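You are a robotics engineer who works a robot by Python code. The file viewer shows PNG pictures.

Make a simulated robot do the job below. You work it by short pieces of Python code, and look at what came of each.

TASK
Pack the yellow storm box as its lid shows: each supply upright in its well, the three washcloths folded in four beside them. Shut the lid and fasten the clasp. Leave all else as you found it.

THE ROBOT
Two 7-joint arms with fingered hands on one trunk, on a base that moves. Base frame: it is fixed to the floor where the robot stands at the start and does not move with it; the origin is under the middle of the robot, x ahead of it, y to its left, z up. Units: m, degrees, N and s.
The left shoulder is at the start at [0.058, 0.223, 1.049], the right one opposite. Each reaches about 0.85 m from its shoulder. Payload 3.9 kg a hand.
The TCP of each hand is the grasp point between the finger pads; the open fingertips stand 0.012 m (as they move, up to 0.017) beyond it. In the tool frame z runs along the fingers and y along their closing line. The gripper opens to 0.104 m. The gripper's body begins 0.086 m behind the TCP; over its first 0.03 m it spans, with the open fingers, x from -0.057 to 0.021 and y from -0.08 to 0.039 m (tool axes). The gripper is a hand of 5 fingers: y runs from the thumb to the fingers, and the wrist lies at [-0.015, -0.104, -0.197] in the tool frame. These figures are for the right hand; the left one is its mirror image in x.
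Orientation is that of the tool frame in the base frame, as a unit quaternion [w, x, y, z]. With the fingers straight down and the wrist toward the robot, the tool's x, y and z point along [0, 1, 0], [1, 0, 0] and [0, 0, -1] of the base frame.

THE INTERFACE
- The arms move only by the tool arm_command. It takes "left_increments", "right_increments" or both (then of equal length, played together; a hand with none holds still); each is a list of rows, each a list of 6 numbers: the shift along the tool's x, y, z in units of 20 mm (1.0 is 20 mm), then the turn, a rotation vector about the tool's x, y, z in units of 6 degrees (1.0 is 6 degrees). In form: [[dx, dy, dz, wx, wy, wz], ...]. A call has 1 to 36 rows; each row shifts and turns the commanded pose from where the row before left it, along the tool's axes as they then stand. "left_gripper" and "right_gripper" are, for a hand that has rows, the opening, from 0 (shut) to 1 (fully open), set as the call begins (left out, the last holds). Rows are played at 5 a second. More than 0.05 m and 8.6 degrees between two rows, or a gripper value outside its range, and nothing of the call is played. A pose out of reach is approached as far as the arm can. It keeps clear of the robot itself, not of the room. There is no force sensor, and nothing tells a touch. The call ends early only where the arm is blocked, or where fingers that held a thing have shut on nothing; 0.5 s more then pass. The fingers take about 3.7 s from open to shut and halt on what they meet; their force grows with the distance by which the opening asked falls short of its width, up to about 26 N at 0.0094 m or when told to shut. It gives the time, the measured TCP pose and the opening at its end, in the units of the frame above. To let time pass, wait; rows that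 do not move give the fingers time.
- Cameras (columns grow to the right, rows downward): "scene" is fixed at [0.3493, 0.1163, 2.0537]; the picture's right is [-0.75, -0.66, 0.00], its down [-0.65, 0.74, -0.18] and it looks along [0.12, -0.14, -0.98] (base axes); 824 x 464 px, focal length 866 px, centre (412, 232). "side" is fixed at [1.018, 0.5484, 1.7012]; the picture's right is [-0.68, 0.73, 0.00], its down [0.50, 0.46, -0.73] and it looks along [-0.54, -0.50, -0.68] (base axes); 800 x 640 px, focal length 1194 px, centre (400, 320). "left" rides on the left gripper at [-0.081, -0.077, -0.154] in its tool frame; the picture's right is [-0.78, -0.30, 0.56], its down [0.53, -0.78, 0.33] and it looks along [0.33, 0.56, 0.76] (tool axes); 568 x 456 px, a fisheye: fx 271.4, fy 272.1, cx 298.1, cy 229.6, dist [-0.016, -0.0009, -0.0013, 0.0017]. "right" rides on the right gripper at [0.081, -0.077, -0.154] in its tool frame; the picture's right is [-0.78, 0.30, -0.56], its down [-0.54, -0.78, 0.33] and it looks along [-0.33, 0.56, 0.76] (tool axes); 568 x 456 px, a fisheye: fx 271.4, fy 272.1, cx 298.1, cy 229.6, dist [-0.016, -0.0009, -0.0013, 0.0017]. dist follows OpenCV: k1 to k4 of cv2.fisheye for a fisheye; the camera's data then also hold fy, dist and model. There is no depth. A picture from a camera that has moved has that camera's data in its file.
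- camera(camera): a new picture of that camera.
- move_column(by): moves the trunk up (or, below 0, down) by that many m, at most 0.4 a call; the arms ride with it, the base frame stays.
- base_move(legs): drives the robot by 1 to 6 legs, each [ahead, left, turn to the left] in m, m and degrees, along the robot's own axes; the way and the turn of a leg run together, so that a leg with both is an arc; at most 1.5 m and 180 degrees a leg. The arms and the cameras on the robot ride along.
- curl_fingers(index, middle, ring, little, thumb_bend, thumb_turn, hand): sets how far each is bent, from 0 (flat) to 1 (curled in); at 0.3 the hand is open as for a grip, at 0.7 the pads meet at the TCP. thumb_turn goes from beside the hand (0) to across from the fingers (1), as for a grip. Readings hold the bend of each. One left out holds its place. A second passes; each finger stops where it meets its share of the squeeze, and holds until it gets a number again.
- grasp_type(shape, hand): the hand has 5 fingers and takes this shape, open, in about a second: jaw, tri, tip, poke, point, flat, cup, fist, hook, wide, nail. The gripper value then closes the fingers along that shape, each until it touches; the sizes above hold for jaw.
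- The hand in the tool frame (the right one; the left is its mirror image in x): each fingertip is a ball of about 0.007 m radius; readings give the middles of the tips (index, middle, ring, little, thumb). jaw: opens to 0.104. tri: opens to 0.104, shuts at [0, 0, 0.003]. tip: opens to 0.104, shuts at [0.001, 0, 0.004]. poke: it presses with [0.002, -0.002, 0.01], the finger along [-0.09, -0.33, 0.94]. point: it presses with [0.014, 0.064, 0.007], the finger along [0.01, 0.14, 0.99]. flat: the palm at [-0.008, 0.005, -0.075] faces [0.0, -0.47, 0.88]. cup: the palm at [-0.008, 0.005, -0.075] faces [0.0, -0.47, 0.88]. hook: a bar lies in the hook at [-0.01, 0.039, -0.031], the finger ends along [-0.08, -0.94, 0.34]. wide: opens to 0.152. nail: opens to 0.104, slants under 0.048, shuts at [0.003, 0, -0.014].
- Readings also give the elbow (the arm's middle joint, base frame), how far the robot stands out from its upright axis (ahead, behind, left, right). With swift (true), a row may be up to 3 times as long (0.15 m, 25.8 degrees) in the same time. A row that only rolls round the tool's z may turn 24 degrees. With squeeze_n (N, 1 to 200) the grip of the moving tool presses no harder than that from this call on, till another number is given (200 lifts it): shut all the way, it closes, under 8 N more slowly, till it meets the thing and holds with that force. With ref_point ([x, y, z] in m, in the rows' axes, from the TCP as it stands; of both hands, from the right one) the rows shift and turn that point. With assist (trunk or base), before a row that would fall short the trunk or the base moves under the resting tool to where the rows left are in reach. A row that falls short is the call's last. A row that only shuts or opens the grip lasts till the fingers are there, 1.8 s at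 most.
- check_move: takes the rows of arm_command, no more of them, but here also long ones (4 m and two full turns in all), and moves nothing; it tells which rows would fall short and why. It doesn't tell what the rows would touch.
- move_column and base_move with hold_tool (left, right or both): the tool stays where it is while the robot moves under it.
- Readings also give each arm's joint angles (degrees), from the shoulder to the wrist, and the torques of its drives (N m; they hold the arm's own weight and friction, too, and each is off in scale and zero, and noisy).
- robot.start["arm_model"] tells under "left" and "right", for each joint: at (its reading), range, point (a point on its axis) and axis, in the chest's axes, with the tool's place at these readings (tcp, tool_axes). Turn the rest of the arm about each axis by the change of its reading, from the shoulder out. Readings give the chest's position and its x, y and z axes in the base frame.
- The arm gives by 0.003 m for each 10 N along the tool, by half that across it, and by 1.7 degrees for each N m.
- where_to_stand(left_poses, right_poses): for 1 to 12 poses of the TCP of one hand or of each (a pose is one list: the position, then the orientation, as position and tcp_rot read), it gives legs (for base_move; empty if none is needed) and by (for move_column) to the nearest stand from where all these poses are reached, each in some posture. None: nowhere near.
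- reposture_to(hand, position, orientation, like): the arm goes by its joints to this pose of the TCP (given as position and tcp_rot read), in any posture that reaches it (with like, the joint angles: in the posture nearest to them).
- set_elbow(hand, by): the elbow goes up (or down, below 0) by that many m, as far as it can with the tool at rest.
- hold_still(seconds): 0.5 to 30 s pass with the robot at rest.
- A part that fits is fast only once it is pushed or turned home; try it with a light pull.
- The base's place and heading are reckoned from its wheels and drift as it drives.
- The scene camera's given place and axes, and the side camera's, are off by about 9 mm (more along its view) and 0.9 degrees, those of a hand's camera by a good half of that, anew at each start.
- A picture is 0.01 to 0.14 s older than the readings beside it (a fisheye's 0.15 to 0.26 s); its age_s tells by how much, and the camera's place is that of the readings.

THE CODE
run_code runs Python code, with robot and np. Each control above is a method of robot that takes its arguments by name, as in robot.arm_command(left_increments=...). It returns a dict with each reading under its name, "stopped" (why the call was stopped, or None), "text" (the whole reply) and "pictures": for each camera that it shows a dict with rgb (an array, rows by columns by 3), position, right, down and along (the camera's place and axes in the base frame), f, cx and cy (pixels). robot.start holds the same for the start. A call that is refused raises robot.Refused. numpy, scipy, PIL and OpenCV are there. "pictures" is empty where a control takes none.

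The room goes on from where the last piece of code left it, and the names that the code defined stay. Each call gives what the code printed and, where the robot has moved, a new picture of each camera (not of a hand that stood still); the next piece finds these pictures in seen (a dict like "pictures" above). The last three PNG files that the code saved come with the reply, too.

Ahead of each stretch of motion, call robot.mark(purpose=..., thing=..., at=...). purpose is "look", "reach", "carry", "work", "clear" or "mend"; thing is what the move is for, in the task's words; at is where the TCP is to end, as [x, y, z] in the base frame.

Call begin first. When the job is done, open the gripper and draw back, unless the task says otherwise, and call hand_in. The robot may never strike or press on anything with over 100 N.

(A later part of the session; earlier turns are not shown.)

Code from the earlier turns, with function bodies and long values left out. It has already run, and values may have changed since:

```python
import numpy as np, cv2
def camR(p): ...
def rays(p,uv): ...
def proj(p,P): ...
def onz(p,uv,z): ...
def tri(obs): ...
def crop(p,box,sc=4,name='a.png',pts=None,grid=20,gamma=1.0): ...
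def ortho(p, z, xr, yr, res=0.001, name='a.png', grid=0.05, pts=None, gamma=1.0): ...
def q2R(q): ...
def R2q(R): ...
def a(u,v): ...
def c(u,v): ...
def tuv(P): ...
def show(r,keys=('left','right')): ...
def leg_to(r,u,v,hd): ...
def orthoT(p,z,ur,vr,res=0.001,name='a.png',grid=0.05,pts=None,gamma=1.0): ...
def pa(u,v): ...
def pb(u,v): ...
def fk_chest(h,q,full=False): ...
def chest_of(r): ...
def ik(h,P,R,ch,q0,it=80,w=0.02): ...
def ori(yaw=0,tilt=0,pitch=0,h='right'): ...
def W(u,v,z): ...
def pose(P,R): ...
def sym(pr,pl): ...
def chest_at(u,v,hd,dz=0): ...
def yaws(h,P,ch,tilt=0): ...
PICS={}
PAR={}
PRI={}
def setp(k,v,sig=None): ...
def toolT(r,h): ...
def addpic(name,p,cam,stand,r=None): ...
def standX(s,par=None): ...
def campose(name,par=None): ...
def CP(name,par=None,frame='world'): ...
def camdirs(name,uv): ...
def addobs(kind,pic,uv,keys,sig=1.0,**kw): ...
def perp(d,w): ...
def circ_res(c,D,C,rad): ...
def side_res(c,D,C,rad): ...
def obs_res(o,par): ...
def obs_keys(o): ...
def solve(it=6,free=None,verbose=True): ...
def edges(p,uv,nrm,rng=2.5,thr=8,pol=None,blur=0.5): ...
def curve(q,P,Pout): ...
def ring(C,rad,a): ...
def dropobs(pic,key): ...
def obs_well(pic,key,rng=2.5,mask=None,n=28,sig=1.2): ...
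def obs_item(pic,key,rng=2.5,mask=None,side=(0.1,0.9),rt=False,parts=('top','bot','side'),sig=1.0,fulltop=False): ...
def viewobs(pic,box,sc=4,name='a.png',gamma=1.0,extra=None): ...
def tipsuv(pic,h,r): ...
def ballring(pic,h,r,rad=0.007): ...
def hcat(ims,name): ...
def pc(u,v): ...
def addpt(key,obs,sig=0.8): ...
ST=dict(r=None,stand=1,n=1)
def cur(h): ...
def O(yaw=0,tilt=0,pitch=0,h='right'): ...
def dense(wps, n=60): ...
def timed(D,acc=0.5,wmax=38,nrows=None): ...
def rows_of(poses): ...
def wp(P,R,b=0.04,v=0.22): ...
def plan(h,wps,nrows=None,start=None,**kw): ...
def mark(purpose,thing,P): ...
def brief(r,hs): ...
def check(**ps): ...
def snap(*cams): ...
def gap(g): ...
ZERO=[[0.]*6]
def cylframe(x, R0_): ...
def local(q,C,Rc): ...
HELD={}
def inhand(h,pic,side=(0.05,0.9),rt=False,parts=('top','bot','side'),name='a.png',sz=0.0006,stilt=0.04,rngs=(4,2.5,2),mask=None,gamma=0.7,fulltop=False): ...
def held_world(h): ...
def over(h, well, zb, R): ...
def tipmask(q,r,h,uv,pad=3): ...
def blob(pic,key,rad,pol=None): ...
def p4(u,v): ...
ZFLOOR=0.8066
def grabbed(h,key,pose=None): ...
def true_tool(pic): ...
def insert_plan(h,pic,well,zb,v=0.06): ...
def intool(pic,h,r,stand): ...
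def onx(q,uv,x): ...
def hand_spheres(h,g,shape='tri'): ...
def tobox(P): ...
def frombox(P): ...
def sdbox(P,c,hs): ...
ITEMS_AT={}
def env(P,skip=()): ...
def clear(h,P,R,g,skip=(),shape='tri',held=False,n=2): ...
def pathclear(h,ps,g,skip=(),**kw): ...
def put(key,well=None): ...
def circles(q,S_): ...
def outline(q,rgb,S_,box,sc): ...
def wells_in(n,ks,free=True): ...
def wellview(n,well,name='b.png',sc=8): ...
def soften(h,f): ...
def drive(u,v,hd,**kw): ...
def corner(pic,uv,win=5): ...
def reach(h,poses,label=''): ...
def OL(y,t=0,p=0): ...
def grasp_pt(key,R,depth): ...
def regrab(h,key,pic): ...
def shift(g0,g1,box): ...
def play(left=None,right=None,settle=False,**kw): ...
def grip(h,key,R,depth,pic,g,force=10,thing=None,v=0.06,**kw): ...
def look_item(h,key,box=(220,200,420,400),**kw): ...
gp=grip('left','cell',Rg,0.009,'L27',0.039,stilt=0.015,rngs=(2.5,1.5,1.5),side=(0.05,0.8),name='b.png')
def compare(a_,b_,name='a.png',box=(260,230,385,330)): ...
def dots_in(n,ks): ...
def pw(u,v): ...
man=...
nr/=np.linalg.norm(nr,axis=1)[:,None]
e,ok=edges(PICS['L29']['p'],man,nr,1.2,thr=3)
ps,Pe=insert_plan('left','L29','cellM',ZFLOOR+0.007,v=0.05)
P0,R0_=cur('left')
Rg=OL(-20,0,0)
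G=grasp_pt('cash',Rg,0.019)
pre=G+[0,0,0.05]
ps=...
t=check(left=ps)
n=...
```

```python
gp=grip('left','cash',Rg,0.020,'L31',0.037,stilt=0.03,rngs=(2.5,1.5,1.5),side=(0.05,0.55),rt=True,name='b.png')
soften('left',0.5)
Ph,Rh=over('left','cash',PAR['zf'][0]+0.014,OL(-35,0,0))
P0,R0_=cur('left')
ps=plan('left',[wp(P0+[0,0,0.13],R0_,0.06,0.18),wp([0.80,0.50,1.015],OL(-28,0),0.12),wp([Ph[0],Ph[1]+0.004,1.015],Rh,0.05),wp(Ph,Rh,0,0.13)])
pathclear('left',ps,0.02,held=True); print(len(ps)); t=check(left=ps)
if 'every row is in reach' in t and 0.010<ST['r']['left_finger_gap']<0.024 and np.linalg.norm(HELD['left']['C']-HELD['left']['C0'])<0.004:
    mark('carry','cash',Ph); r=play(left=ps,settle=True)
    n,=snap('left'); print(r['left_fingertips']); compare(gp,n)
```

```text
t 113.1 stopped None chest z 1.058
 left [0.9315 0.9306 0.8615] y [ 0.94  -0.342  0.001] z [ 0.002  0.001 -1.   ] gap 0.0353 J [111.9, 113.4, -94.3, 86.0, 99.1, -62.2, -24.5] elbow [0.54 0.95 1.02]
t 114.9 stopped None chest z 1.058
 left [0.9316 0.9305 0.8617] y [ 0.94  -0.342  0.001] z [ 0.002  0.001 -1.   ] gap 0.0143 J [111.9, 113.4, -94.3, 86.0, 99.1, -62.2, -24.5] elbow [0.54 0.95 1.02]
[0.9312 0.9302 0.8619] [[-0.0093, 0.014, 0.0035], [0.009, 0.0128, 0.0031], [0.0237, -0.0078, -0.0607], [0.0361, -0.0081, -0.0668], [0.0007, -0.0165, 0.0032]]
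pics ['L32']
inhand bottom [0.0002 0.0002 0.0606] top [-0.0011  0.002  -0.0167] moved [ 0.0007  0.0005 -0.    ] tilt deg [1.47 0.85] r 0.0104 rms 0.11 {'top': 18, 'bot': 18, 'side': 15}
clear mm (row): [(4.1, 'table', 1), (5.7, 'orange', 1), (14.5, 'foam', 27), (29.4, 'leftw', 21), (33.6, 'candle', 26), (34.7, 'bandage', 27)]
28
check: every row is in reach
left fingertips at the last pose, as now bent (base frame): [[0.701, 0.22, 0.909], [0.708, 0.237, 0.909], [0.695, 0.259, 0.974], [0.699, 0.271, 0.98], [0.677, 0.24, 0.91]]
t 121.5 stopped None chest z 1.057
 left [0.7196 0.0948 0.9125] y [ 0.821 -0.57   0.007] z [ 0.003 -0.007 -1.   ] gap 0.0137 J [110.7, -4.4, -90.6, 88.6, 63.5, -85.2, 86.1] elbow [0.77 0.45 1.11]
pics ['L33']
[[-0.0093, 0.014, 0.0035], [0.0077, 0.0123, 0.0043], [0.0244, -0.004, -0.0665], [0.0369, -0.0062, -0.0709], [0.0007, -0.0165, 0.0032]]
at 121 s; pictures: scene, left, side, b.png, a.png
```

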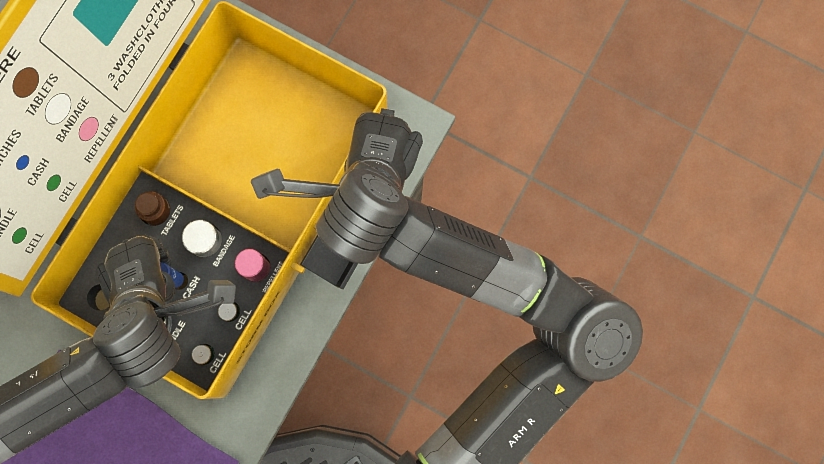

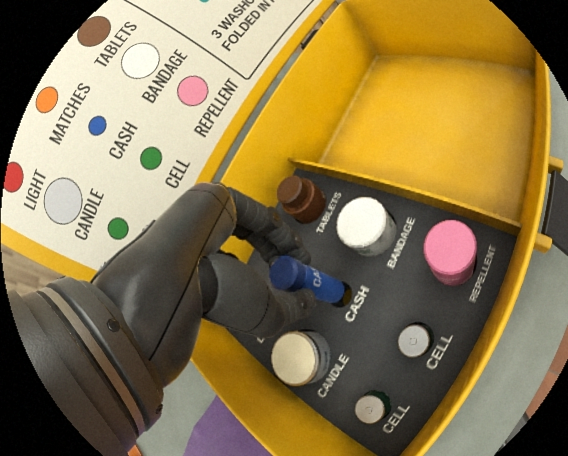

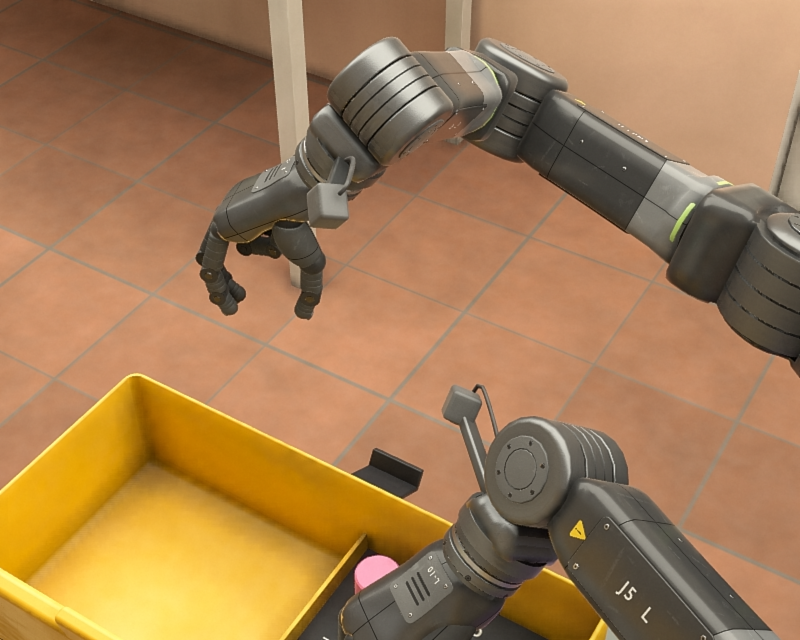

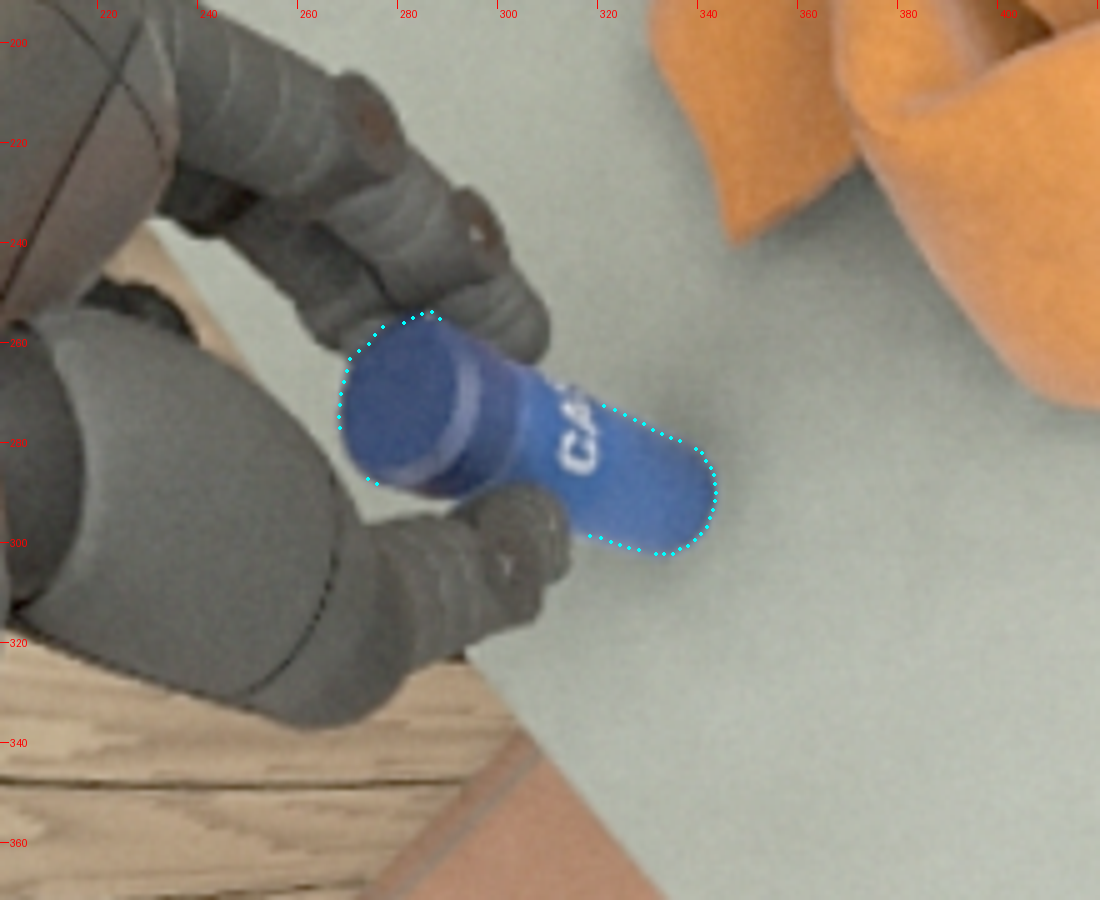

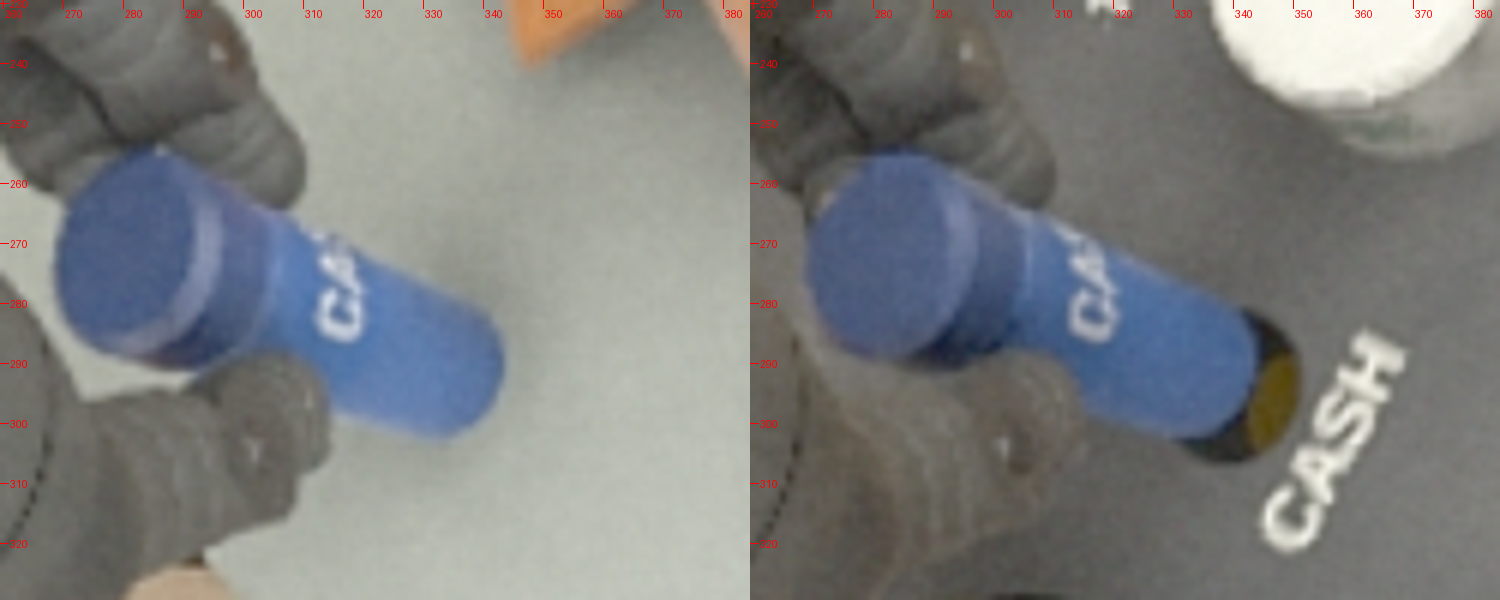

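```python
dots_in('L33',('dgM','dgL','dpink','dblue','orange'))
for rep in range(2):
    obs_well('L33','w_cash',rng=2,n=50,sig=0.7,mask=lambda uv,P:(uv[:,0]>346)|(uv[:,1]>304.5)); solve(2)
print(PAR['pic_L33'])
regrab('left','cash',gp); inhand('left','L33',stilt=0.03,rngs=(2,1.5,1.5),side=(0.05,0.55),rt=True,name=None); wellview('L33','cash')
```

```text
dgM [-0.   0.8 -1.1] dgL [ 0.1  0.5 -1.2] dpink [ 0.   0.5 -0.6] dblue [-0.2  0.8 -0.9] 
rms px 0.2964126263054154 n 2830.1759746296057
rms px 0.29631530282508023 n 2832.206486756011
[-0.0003 -0.0002  0.0002 -0.      0.     -0.0003]
inhand bottom [0.0009 0.001  0.0606] top [-0.001   0.0016 -0.0167] moved [0.0015 0.0015 0.    ] tilt deg [ 1.52 -0.21] r 0.0110 rms 0.16 {'top': 19, 'bot': 18, 'side': 17}
bottom [0.7209 0.0942 0.8521] axis [-0.0113 -0.0168  0.9998] well [0.7189 0.0952 0.0123] off mm [ 2. -1.]
at 121 s; pictures: b.png
```

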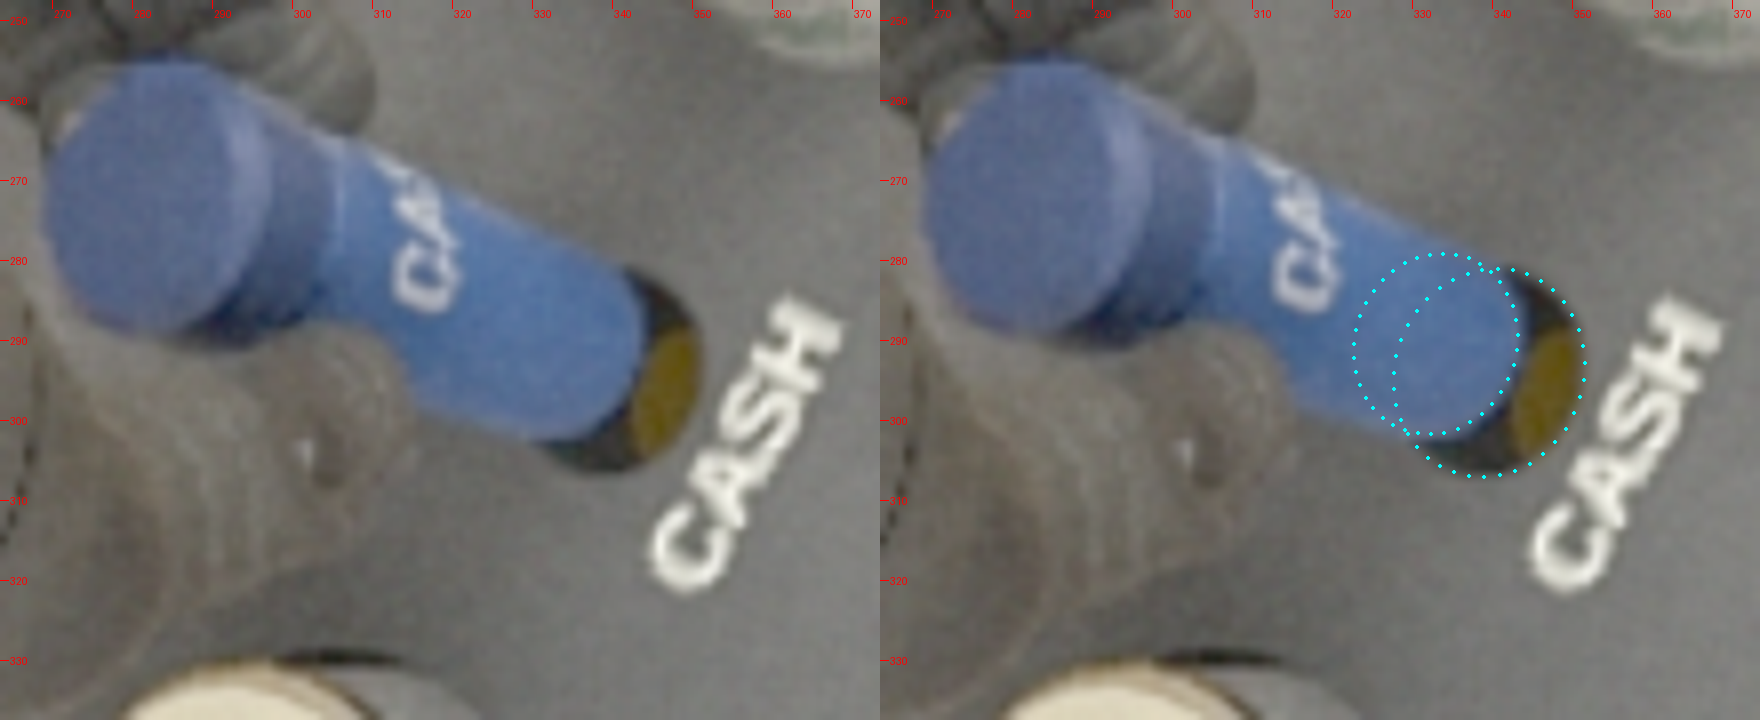

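```python
soften('left',0.5); HELD['left']['C']=HELD['left']['C']+[-0.0004,-0.0004,0]
ps,Pe=insert_plan('left','L33','cash',ZFLOOR+0.002,v=0.05); pathclear('left',ps,0.034)
mark('carry','cash',Pe); r=play(left=ps)
n,=snap('left'); compare('L33',n)
put('cash','cash')
it=ITEMS_AT['matches']; w=PAR['w_matches']; hm=PAR['i_matches'][2]
for tl,pt in ((0,0),(-8,0),(-12,0),(-15,0),(-10,6),(-12,8)):
    res=[];res2=[]
    for y in range(-135,31,5):
        R=OL(y,tl,pt); P=np.array([w[0],w[1],ZFLOOR+hm+0.003-0.008])-R@[0,0,0.0035]
        res.append((clear('left',P,R,0.038,skip=('foam','matches'))[0],y))
        res2.append((clear('left',grasp_pt('matches',R,0.008),R,0.044,skip=('matches',))[0],y))
    print('matches',tl,pt,sorted(res,reverse=True)[:2],'PICK',sorted(res2,reverse=True)[:2])
save=dict(ITEMS_AT); put('matches','matches'); w=PAR['w_light']
for dz in (0.003,0.012,0.018):
  for tl,pt in ((0,0),(-10,0),(-18,0),(-10,8)):
    res=[]
    for y in range(-135,46,5):
        R=OL(y,tl,pt); P=np.array([w[0],w[1],ZFLOOR+0.108+dz-0.007])-R@[0,0,0.0035]
        res.append((clear('left',P,R,0.05,skip=('foam','light'))[0],y))
    print('light',dz,tl,pt,sorted(res,reverse=True)[:3])
ITEMS_AT.clear(); ITEMS_AT.update(save)
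w=PAR['i_light']; q=CP('L27'); a_=np.linspace(0,2*np.pi,40)
pts=np.vstack([proj(q,ring([w[0],w[1],PAR['zt'][0]+w[2]-dz],rr,a_)) for dz,rr in ((0,0.0215),(0.008,0.0215),(0.034,w[3]))])
hcat([crop(PICS['L27']['p'],(475,115,568,240),6,None,gamma=0.6),crop(PICS['L27']['p'],(475,115,568,240),6,None,pts,gamma=0.6)],'b.png')
```

```text
bottom now [0.7203 0.0941 0.8521] well [0.7189 0.0952 0.0123] turn deg 0.43 TCP end [0.7183 0.0959 0.8692]
clear mm (row): [(17.7, 'bandage', 5), (18.2, 'foam', 5), (24.5, 'candle', 5), (44.6, 'cell', 5), (50.2, 'tablets', 4)]
t 122.9 stopped None chest z 1.057
 left [0.7191 0.0964 0.8698] y [ 0.821 -0.57   0.003] z [-0.003 -0.01  -1.   ] gap 0.0137 J [105.4, -4.0, -92.6, 90.0, 58.3, -84.0, 88.2] elbow [0.78 0.45 1.08]
pics ['L34']
matches 0 0 [((1.5, 'back'), 30), ((0.3, 'back'), -100)] PICK [((36.4, 'lid'), -95), ((36.4, 'lid'), -100)]
matches -8 0 [((10.8, 'back'), -110), ((9.9, 'back'), -105)] PICK [((23.4, 'lid'), -100), ((23.1, 'lid'), -105)]
matches -12 0 [((14.7, 'tablets'), -115), ((13.2, 'tablets'), -110)] PICK [((17.1, 'lid'), -100), ((17.1, 'lid'), -105)]
matches -15 0 [((15.4, 'tablets'), -115), ((14.9, 'lid'), -120)] PICK [((12.7, 'lid'), -105), ((12.6, 'lid'), -100)]
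matches -10 6 [((10.8, 'back'), -105), ((9.9, 'back'), -100)] PICK [((23.7, 'lid'), -135), ((22.9, 'lid'), -100)]
matches -12 8 [((12.5, 'back'), -50), ((12.2, 'back'), -105)] PICK [((25.0, 'lid'), -135), ((23.5, 'lid'), -130)]
light 0.003 0 0 [((2.3, 'back'), 25), ((1.5, 'leftw'), -45), ((1.0, 'back'), 20)]
light 0.003 -10 0 [((3.4, 'leftw'), -45), ((2.8, 'back'), -40), ((1.2, 'back'), 30)]
light 0.003 -18 0 [((4.8, 'leftw'), -45), ((4.2, 'back'), -40), ((2.3, 'leftw'), -50)]
light 0.003 -10 8 [((5.0, 'back'), -35), ((4.6, 'back'), 30), ((4.3, 'back'), 25)]
light 0.012 0 0 [((5.5, 'back'), 25), ((4.4, 'back'), 20), ((4.2, 'back'), -40)]
light 0.012 -10 0 [((6.3, 'back'), -40), ((4.7, 'leftw'), -45), ((4.7, 'back'), -35)]
light 0.012 -18 0 [((7.5, 'leftw'), -40), ((6.0, 'back'), -35), ((5.2, 'leftw'), -45)]
light 0.012 -10 8 [((8.1, 'back'), -30), ((7.3, 'leftw'), -35), ((7.3, 'back'), 30)]
light 0.018 0 0 [((7.7, 'back'), 25), ((7.5, 'back'), 20), ((7.4, 'leftw'), -40)]
light 0.018 -10 0 [((8.2, 'back'), -35), ((7.6, 'leftw'), -40), ((7.2, 'back'), -30)]
light 0.018 -18 0 [((9.4, 'back'), -35), ((8.3, 'back'), -30), ((7.6, 'leftw'), -40)]
light 0.018 -10 8 [((11.1, 'back'), -30), ((10.3, 'back'), -25), ((9.4, 'lid'), -20)]
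at 123 s; pictures: scene, left, side, a.png, b.png
```

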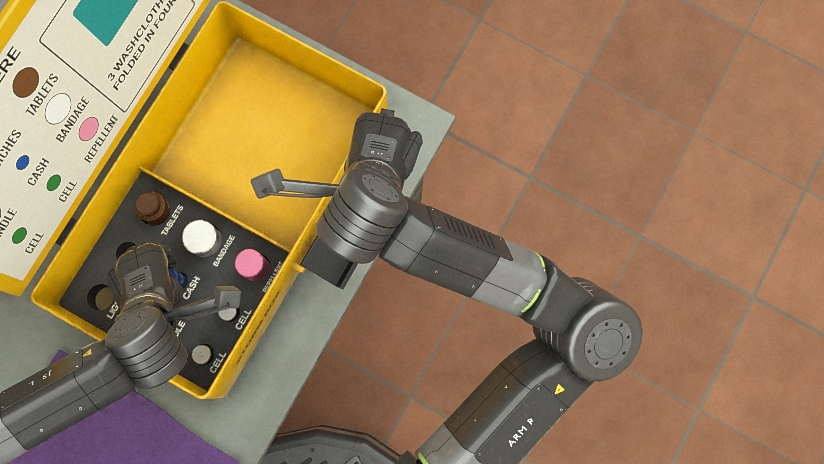

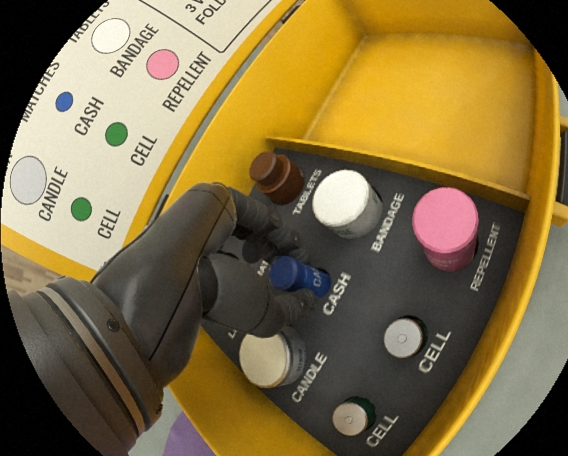

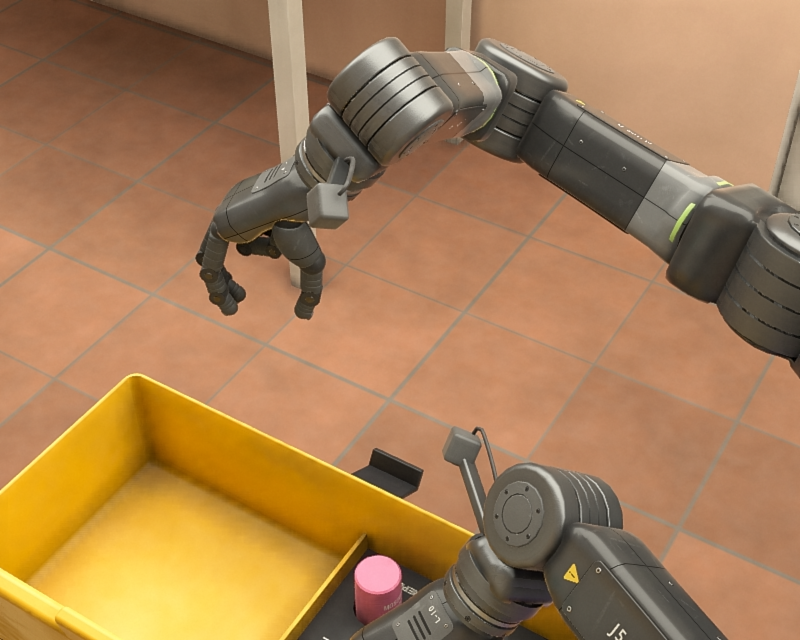

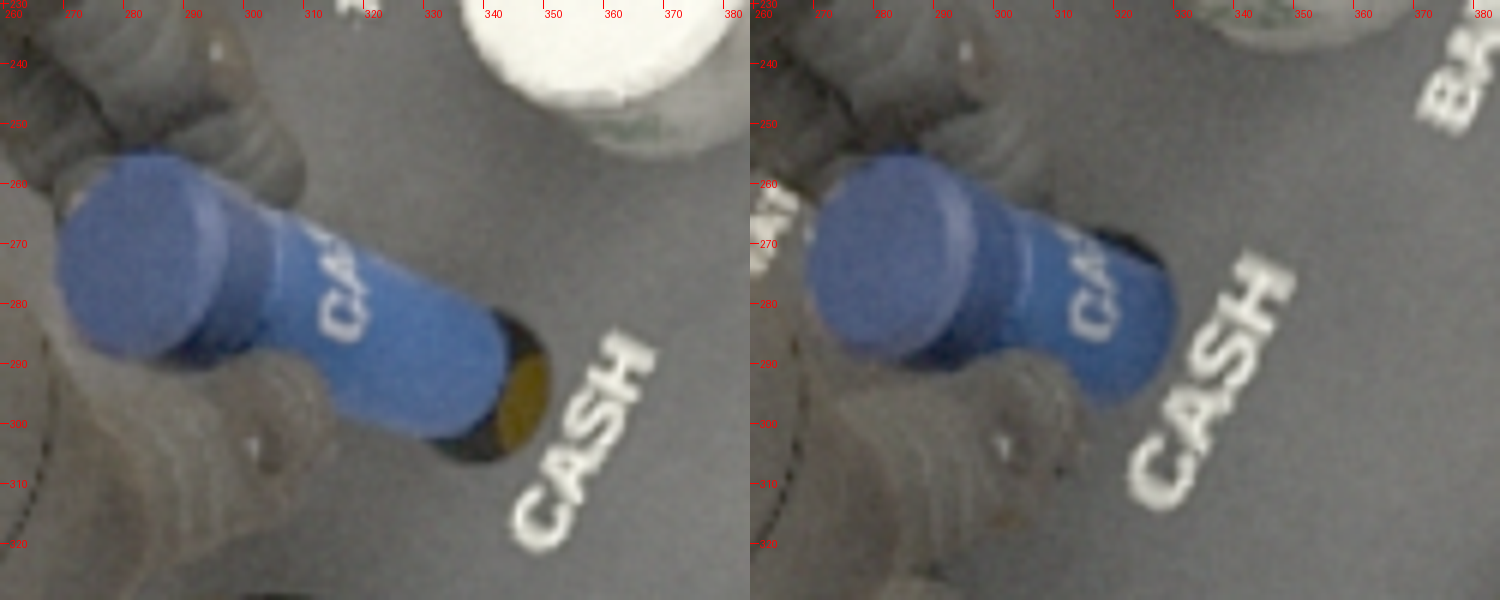

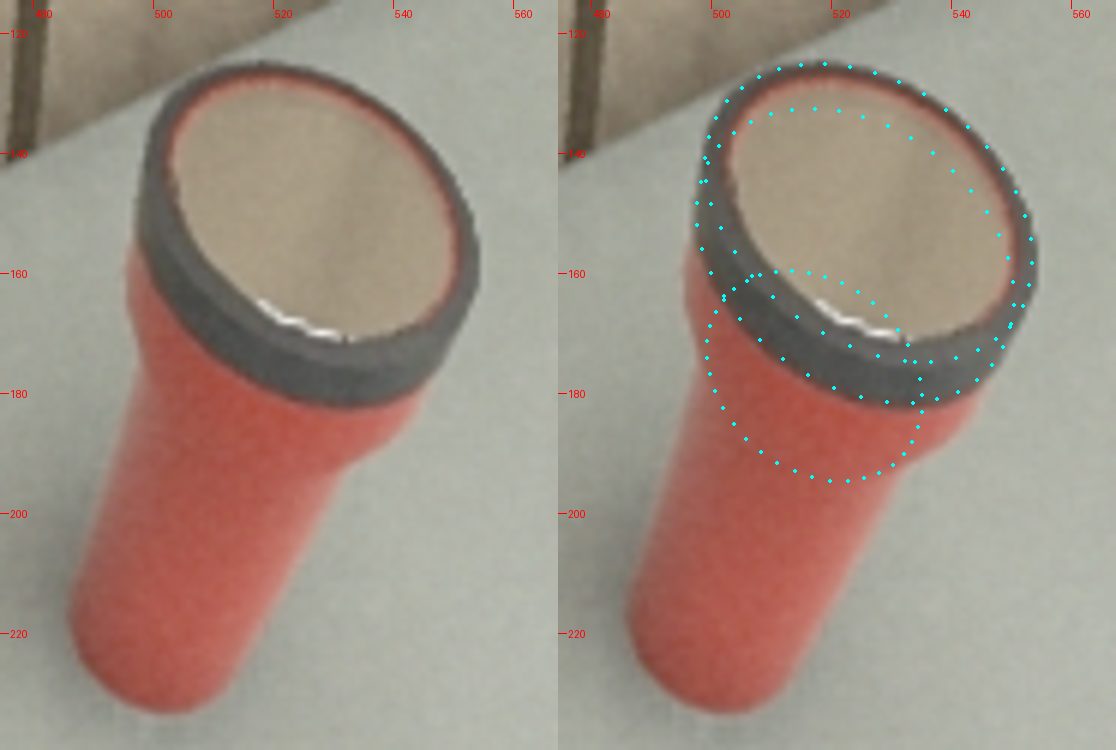

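```python
put('matches'); P0,R0_=cur('left')
Rg=OL(-100,-10,0); G=grasp_pt('matches',Rg,0.008); pre=G+[0.004,0.012,0.038]
ps=plan('left',[wp(P0+[0,0.003,0.105],R0_,0.04,0.2),wp([0.78,0.35,0.975],OL(-70,-5),0.08),wp([0.965,0.345,0.945],Rg,0.07),wp(pre,Rg,0,0.12)])
pathclear('left',ps,0.036); print(len(ps)); t=check(left=ps)
print('pre',clear('left',pre,Rg,0.044),'grasp',clear('left',G,Rg,0.044,skip=('matches',)))
if 'every row is in reach' in t:
    mark('clear','cash',P0+[0,0,0.1]); r=play(left=ZERO,left_gripper=gap(0.036),quiet=True)
    mark('reach','matches',pre); r=play(left=ps,settle=True); n=look_item('left','matches',rt=True,side=(0.05,0.55),mask=lambda uv,P:np.hypot(uv[:,0]-309,uv[:,1]-312)>15)
```

```text
clear mm (row): [(8.1, 'cash', 1), (18.0, 'lid', 17), (19.5, 'bandage', 1), (20.9, 'matches', 17), (22.9, 'foam', 1), (24.2, 'candle', 1)]
18
check: every row is in reach
left fingertips at the last pose, as now bent (base frame): [[0.879, 0.394, 0.904], [0.896, 0.395, 0.907], [0.9, 0.413, 0.979], [0.911, 0.415, 0.985], [0.887, 0.424, 0.906]]
pre [(18.0, 'lid'), (21.1, 'matches')] grasp [(20.2, 'lid'), (51.5, 'back')]
t 128.6 stopped None chest z 1.057
 left [0.9449 0.2281 0.9094] y [-0.177 -0.984 -0.   ] z [ 0.173 -0.031 -0.985] gap 0.0347 J [97.7, 26.6, -75.6, 73.0, 94.8, -65.4, -33.5] elbow [0.83 0.61 1.04]
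pics ['L35']
rms px 0.29611062086525547 n 2870.645554800407
i_matches [0.9416 0.2158 0.0753 0.0146 0.0155] [0.0006 0.0006 0.0007 0.0002 0.0004]
zt [0.8012] [0.0007]
pic_L35 [-0.0002  0.0003 -0.0002  0.0006  0.0004  0.    ] [0.0004 0.0004 0.0005 0.0011 0.0011 0.0012]
at 129 s; pictures: scene, left, side, a.png
```

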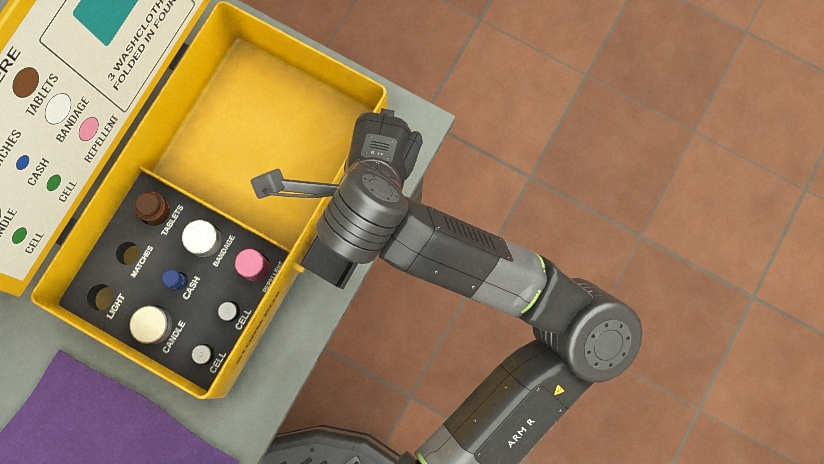

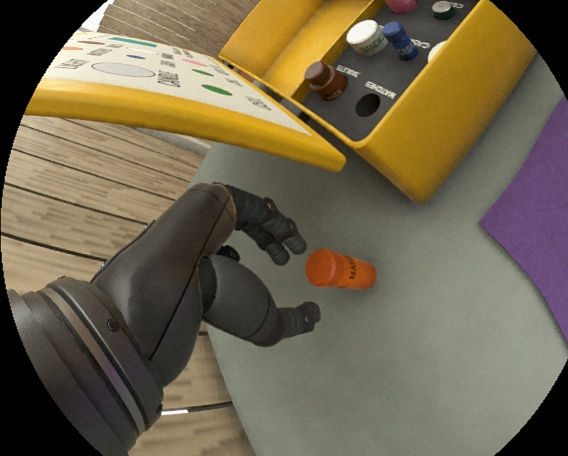

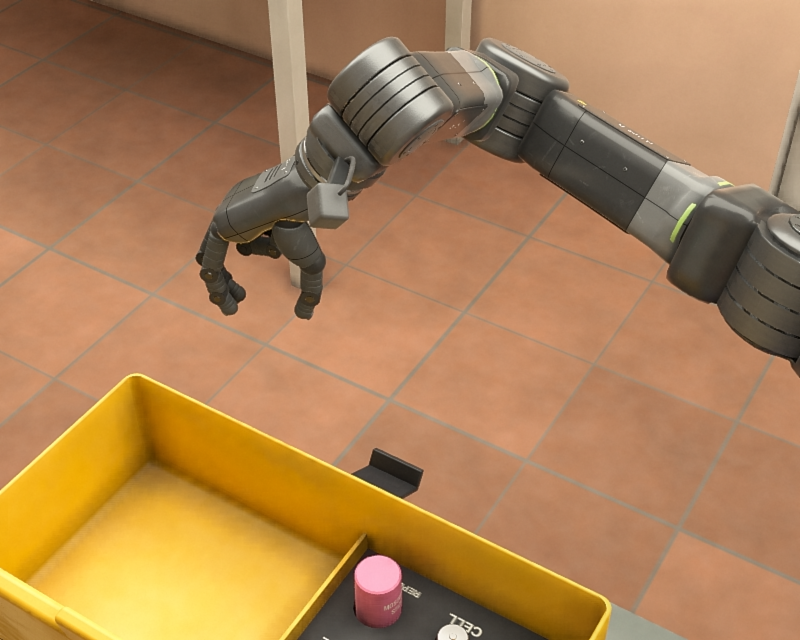

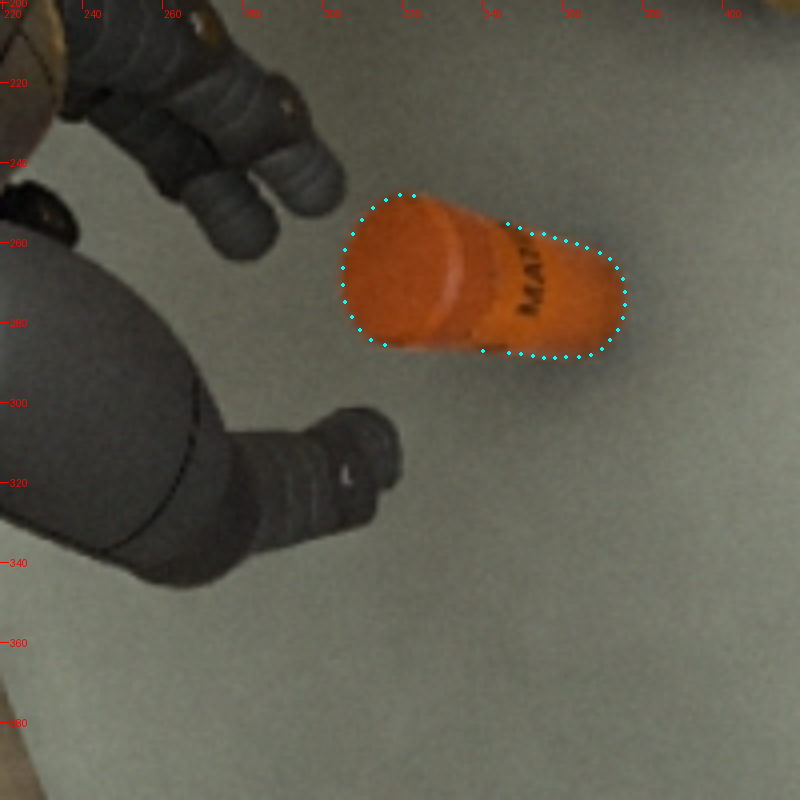

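```python
G=grasp_pt('matches',Rg,0.008); mark('reach','matches',G)
ps=plan('left',[wp(G+[0,0,0.024],Rg,0.006,0.05),wp(G,Rg,0,0.05)],start=true_tool('L35')); pathclear('left',ps,0.044)
r=play(left=ps,left_gripper=gap(0.045))
r=play(left=ZERO,left_gripper=0,squeeze_n=10); print(G,r['left_fingertips'])
grabbed('left','matches'); gp,=snap('left'); inhand('left',gp,stilt=0.03,rngs=(2.5,1.5,1.5),side=(0.05,0.6),rt=True,name='b.png'); ITEMS_AT.pop('matches')
soften('left',0.5)
Ph,Rh=over('left','matches',PAR['zf'][0]+0.014,OL(-110,-10,0))
P0,R0_=cur('left')
ps=plan('left',[wp(P0+[0.003,0.004,0.03],R0_,0.02,0.12),wp([0.955,0.335,0.94],R0_,0.06,0.2),wp([0.77,0.33,1.02],Rh,0.07),wp([Ph[0]-0.02,Ph[1]+0.004,1.02],Rh,0.05),wp(Ph+[-0.002,0,0.03],Rh,0.02,0.15),wp(Ph,Rh,0,0.1)])
pathclear('left',ps,0.03,held=True); print(len(ps)); t=check(left=ps)
```

```text
clear mm (row): [(8.6, 'matches', 4), (16.0, 'lid', 2), (51.8, 'back', 5), (54.7, 'leftw', 5)]
t 130.5 stopped None chest z 1.057
 left [0.9405 0.2155 0.872 ] y [-0.169 -0.986 -0.002] z [ 0.173 -0.028 -0.985] gap 0.0417 J [95.2, 25.4, -78.1, 73.0, 92.9, -61.2, -32.6] elbow [0.83 0.61 1.03]
t 132.1 stopped None chest z 1.057
 left [0.9405 0.2154 0.8724] y [-0.17  -0.986  0.   ] z [ 0.173 -0.03  -0.985] gap 0.0232 J [95.1, 25.4, -78.1, 73.0, 92.9, -61.2, -32.6] elbow [0.83 0.61 1.03]
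[0.941  0.2159 0.8719] [[-0.0092, 0.0189, 0.0049], [0.0092, 0.0192, 0.004], [0.0248, -0.0065, -0.061], [0.0352, -0.0077, -0.0658], [0.001, -0.0213, 0.0033]]
pics ['L36']
inhand bottom [-0.0084  0.0006  0.0707] top [ 0.0024  0.0003 -0.0038] moved [0.0032 0.0011 0.0005] tilt deg [-0.5  -1.82] r 0.0149 rms 0.14 {'top': 22, 'bot': 18, 'side': 22}
clear mm (row): [(4.1, 'table', 1), (14.6, 'foam', 17), (18.6, 'lid', 2), (23.9, 'leftw', 11), (34.5, 'back', 17), (40.3, 'tablets', 17)]
18
check: every row is in reach
left fingertips at the last pose, as now bent (base frame): [[0.759, 0.237, 0.92], [0.777, 0.235, 0.924], [0.786, 0.26, 0.99], [0.796, 0.259, 0.997], [0.775, 0.275, 0.923]]
at 132 s; pictures: scene, left, side, b.png
```

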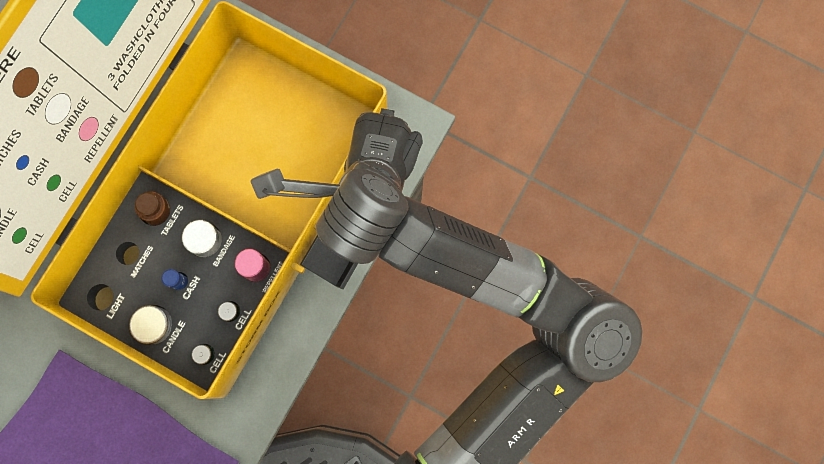

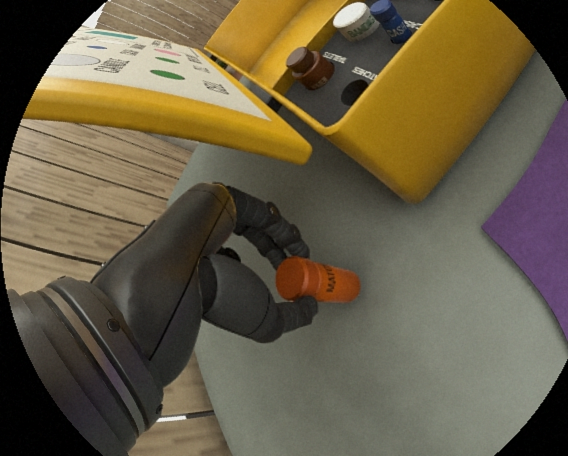

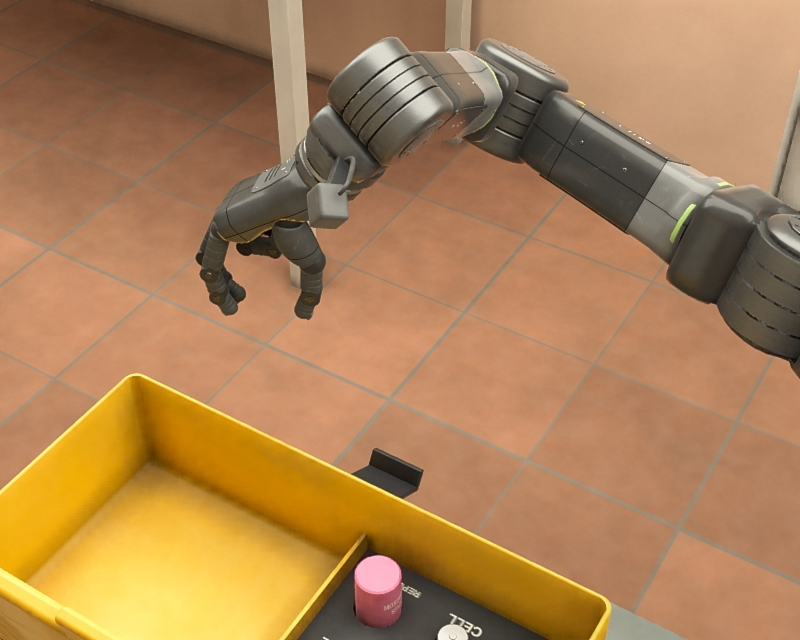

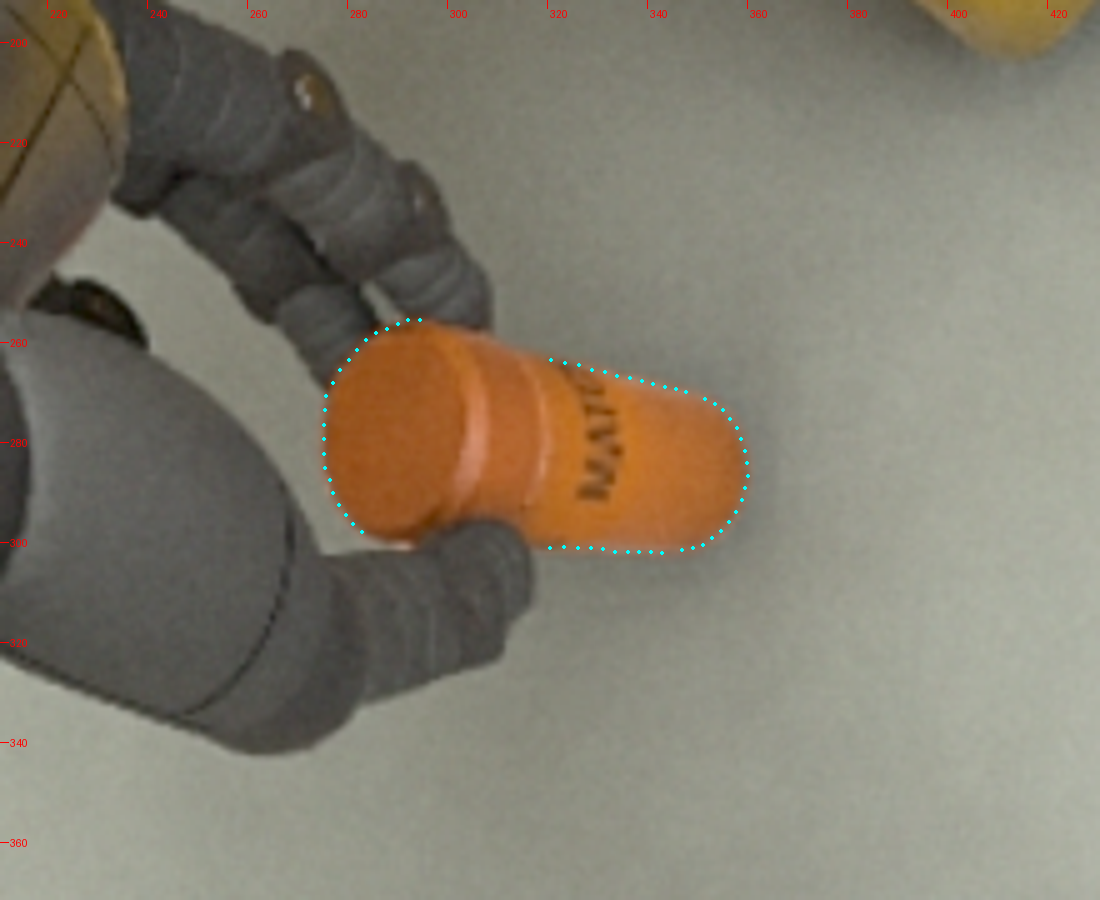

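```python
mark('carry','matches',Ph); r=play(left=ps,settle=True)
n,=snap('left'); print(r['left_fingertips']); compare(gp,n)
regrab('left','matches',gp); HELD['left']['C']=HELD['left']['C']+[0.003,0.001,0]
inhand('left',n,stilt=0.04,rngs=(3,1.5,1.5),side=(0.05,0.6),rt=True,name='c.png'); wellview(n,'matches')
```

```text
t 135.9 stopped None chest z 1.058
 left [0.8007 0.1002 0.9263] y [-0.342 -0.94  -0.002] z [ 0.147 -0.052 -0.988] gap 0.0238 J [101.7, 7.3, -78.9, 72.4, 93.2, -63.7, -22.6] elbow [0.81 0.51 1.06]
pics ['L37']
[[-0.01, 0.0183, 0.0046], [0.0092, 0.0192, 0.004], [0.0249, -0.0037, -0.0662], [0.037, -0.0063, -0.0709], [0.0016, -0.0226, 0.0026]]
inhand bottom [-0.0086 -0.0001  0.0707] top [ 0.0032 -0.0001 -0.0037] moved [0.0029 0.0005 0.0004] tilt deg [-0.16 -1.05] r 0.0151 rms 0.14 {'top': 23, 'bot': 18, 'side': 22}
bottom [0.803  0.0997 0.8552] axis [ 0.0003 -0.0029  1.    ] well [0.8026 0.0986 0.0163] off mm [0.5 1.1]
at 136 s; pictures: scene, left, side, a.png, c.png, b.png
```

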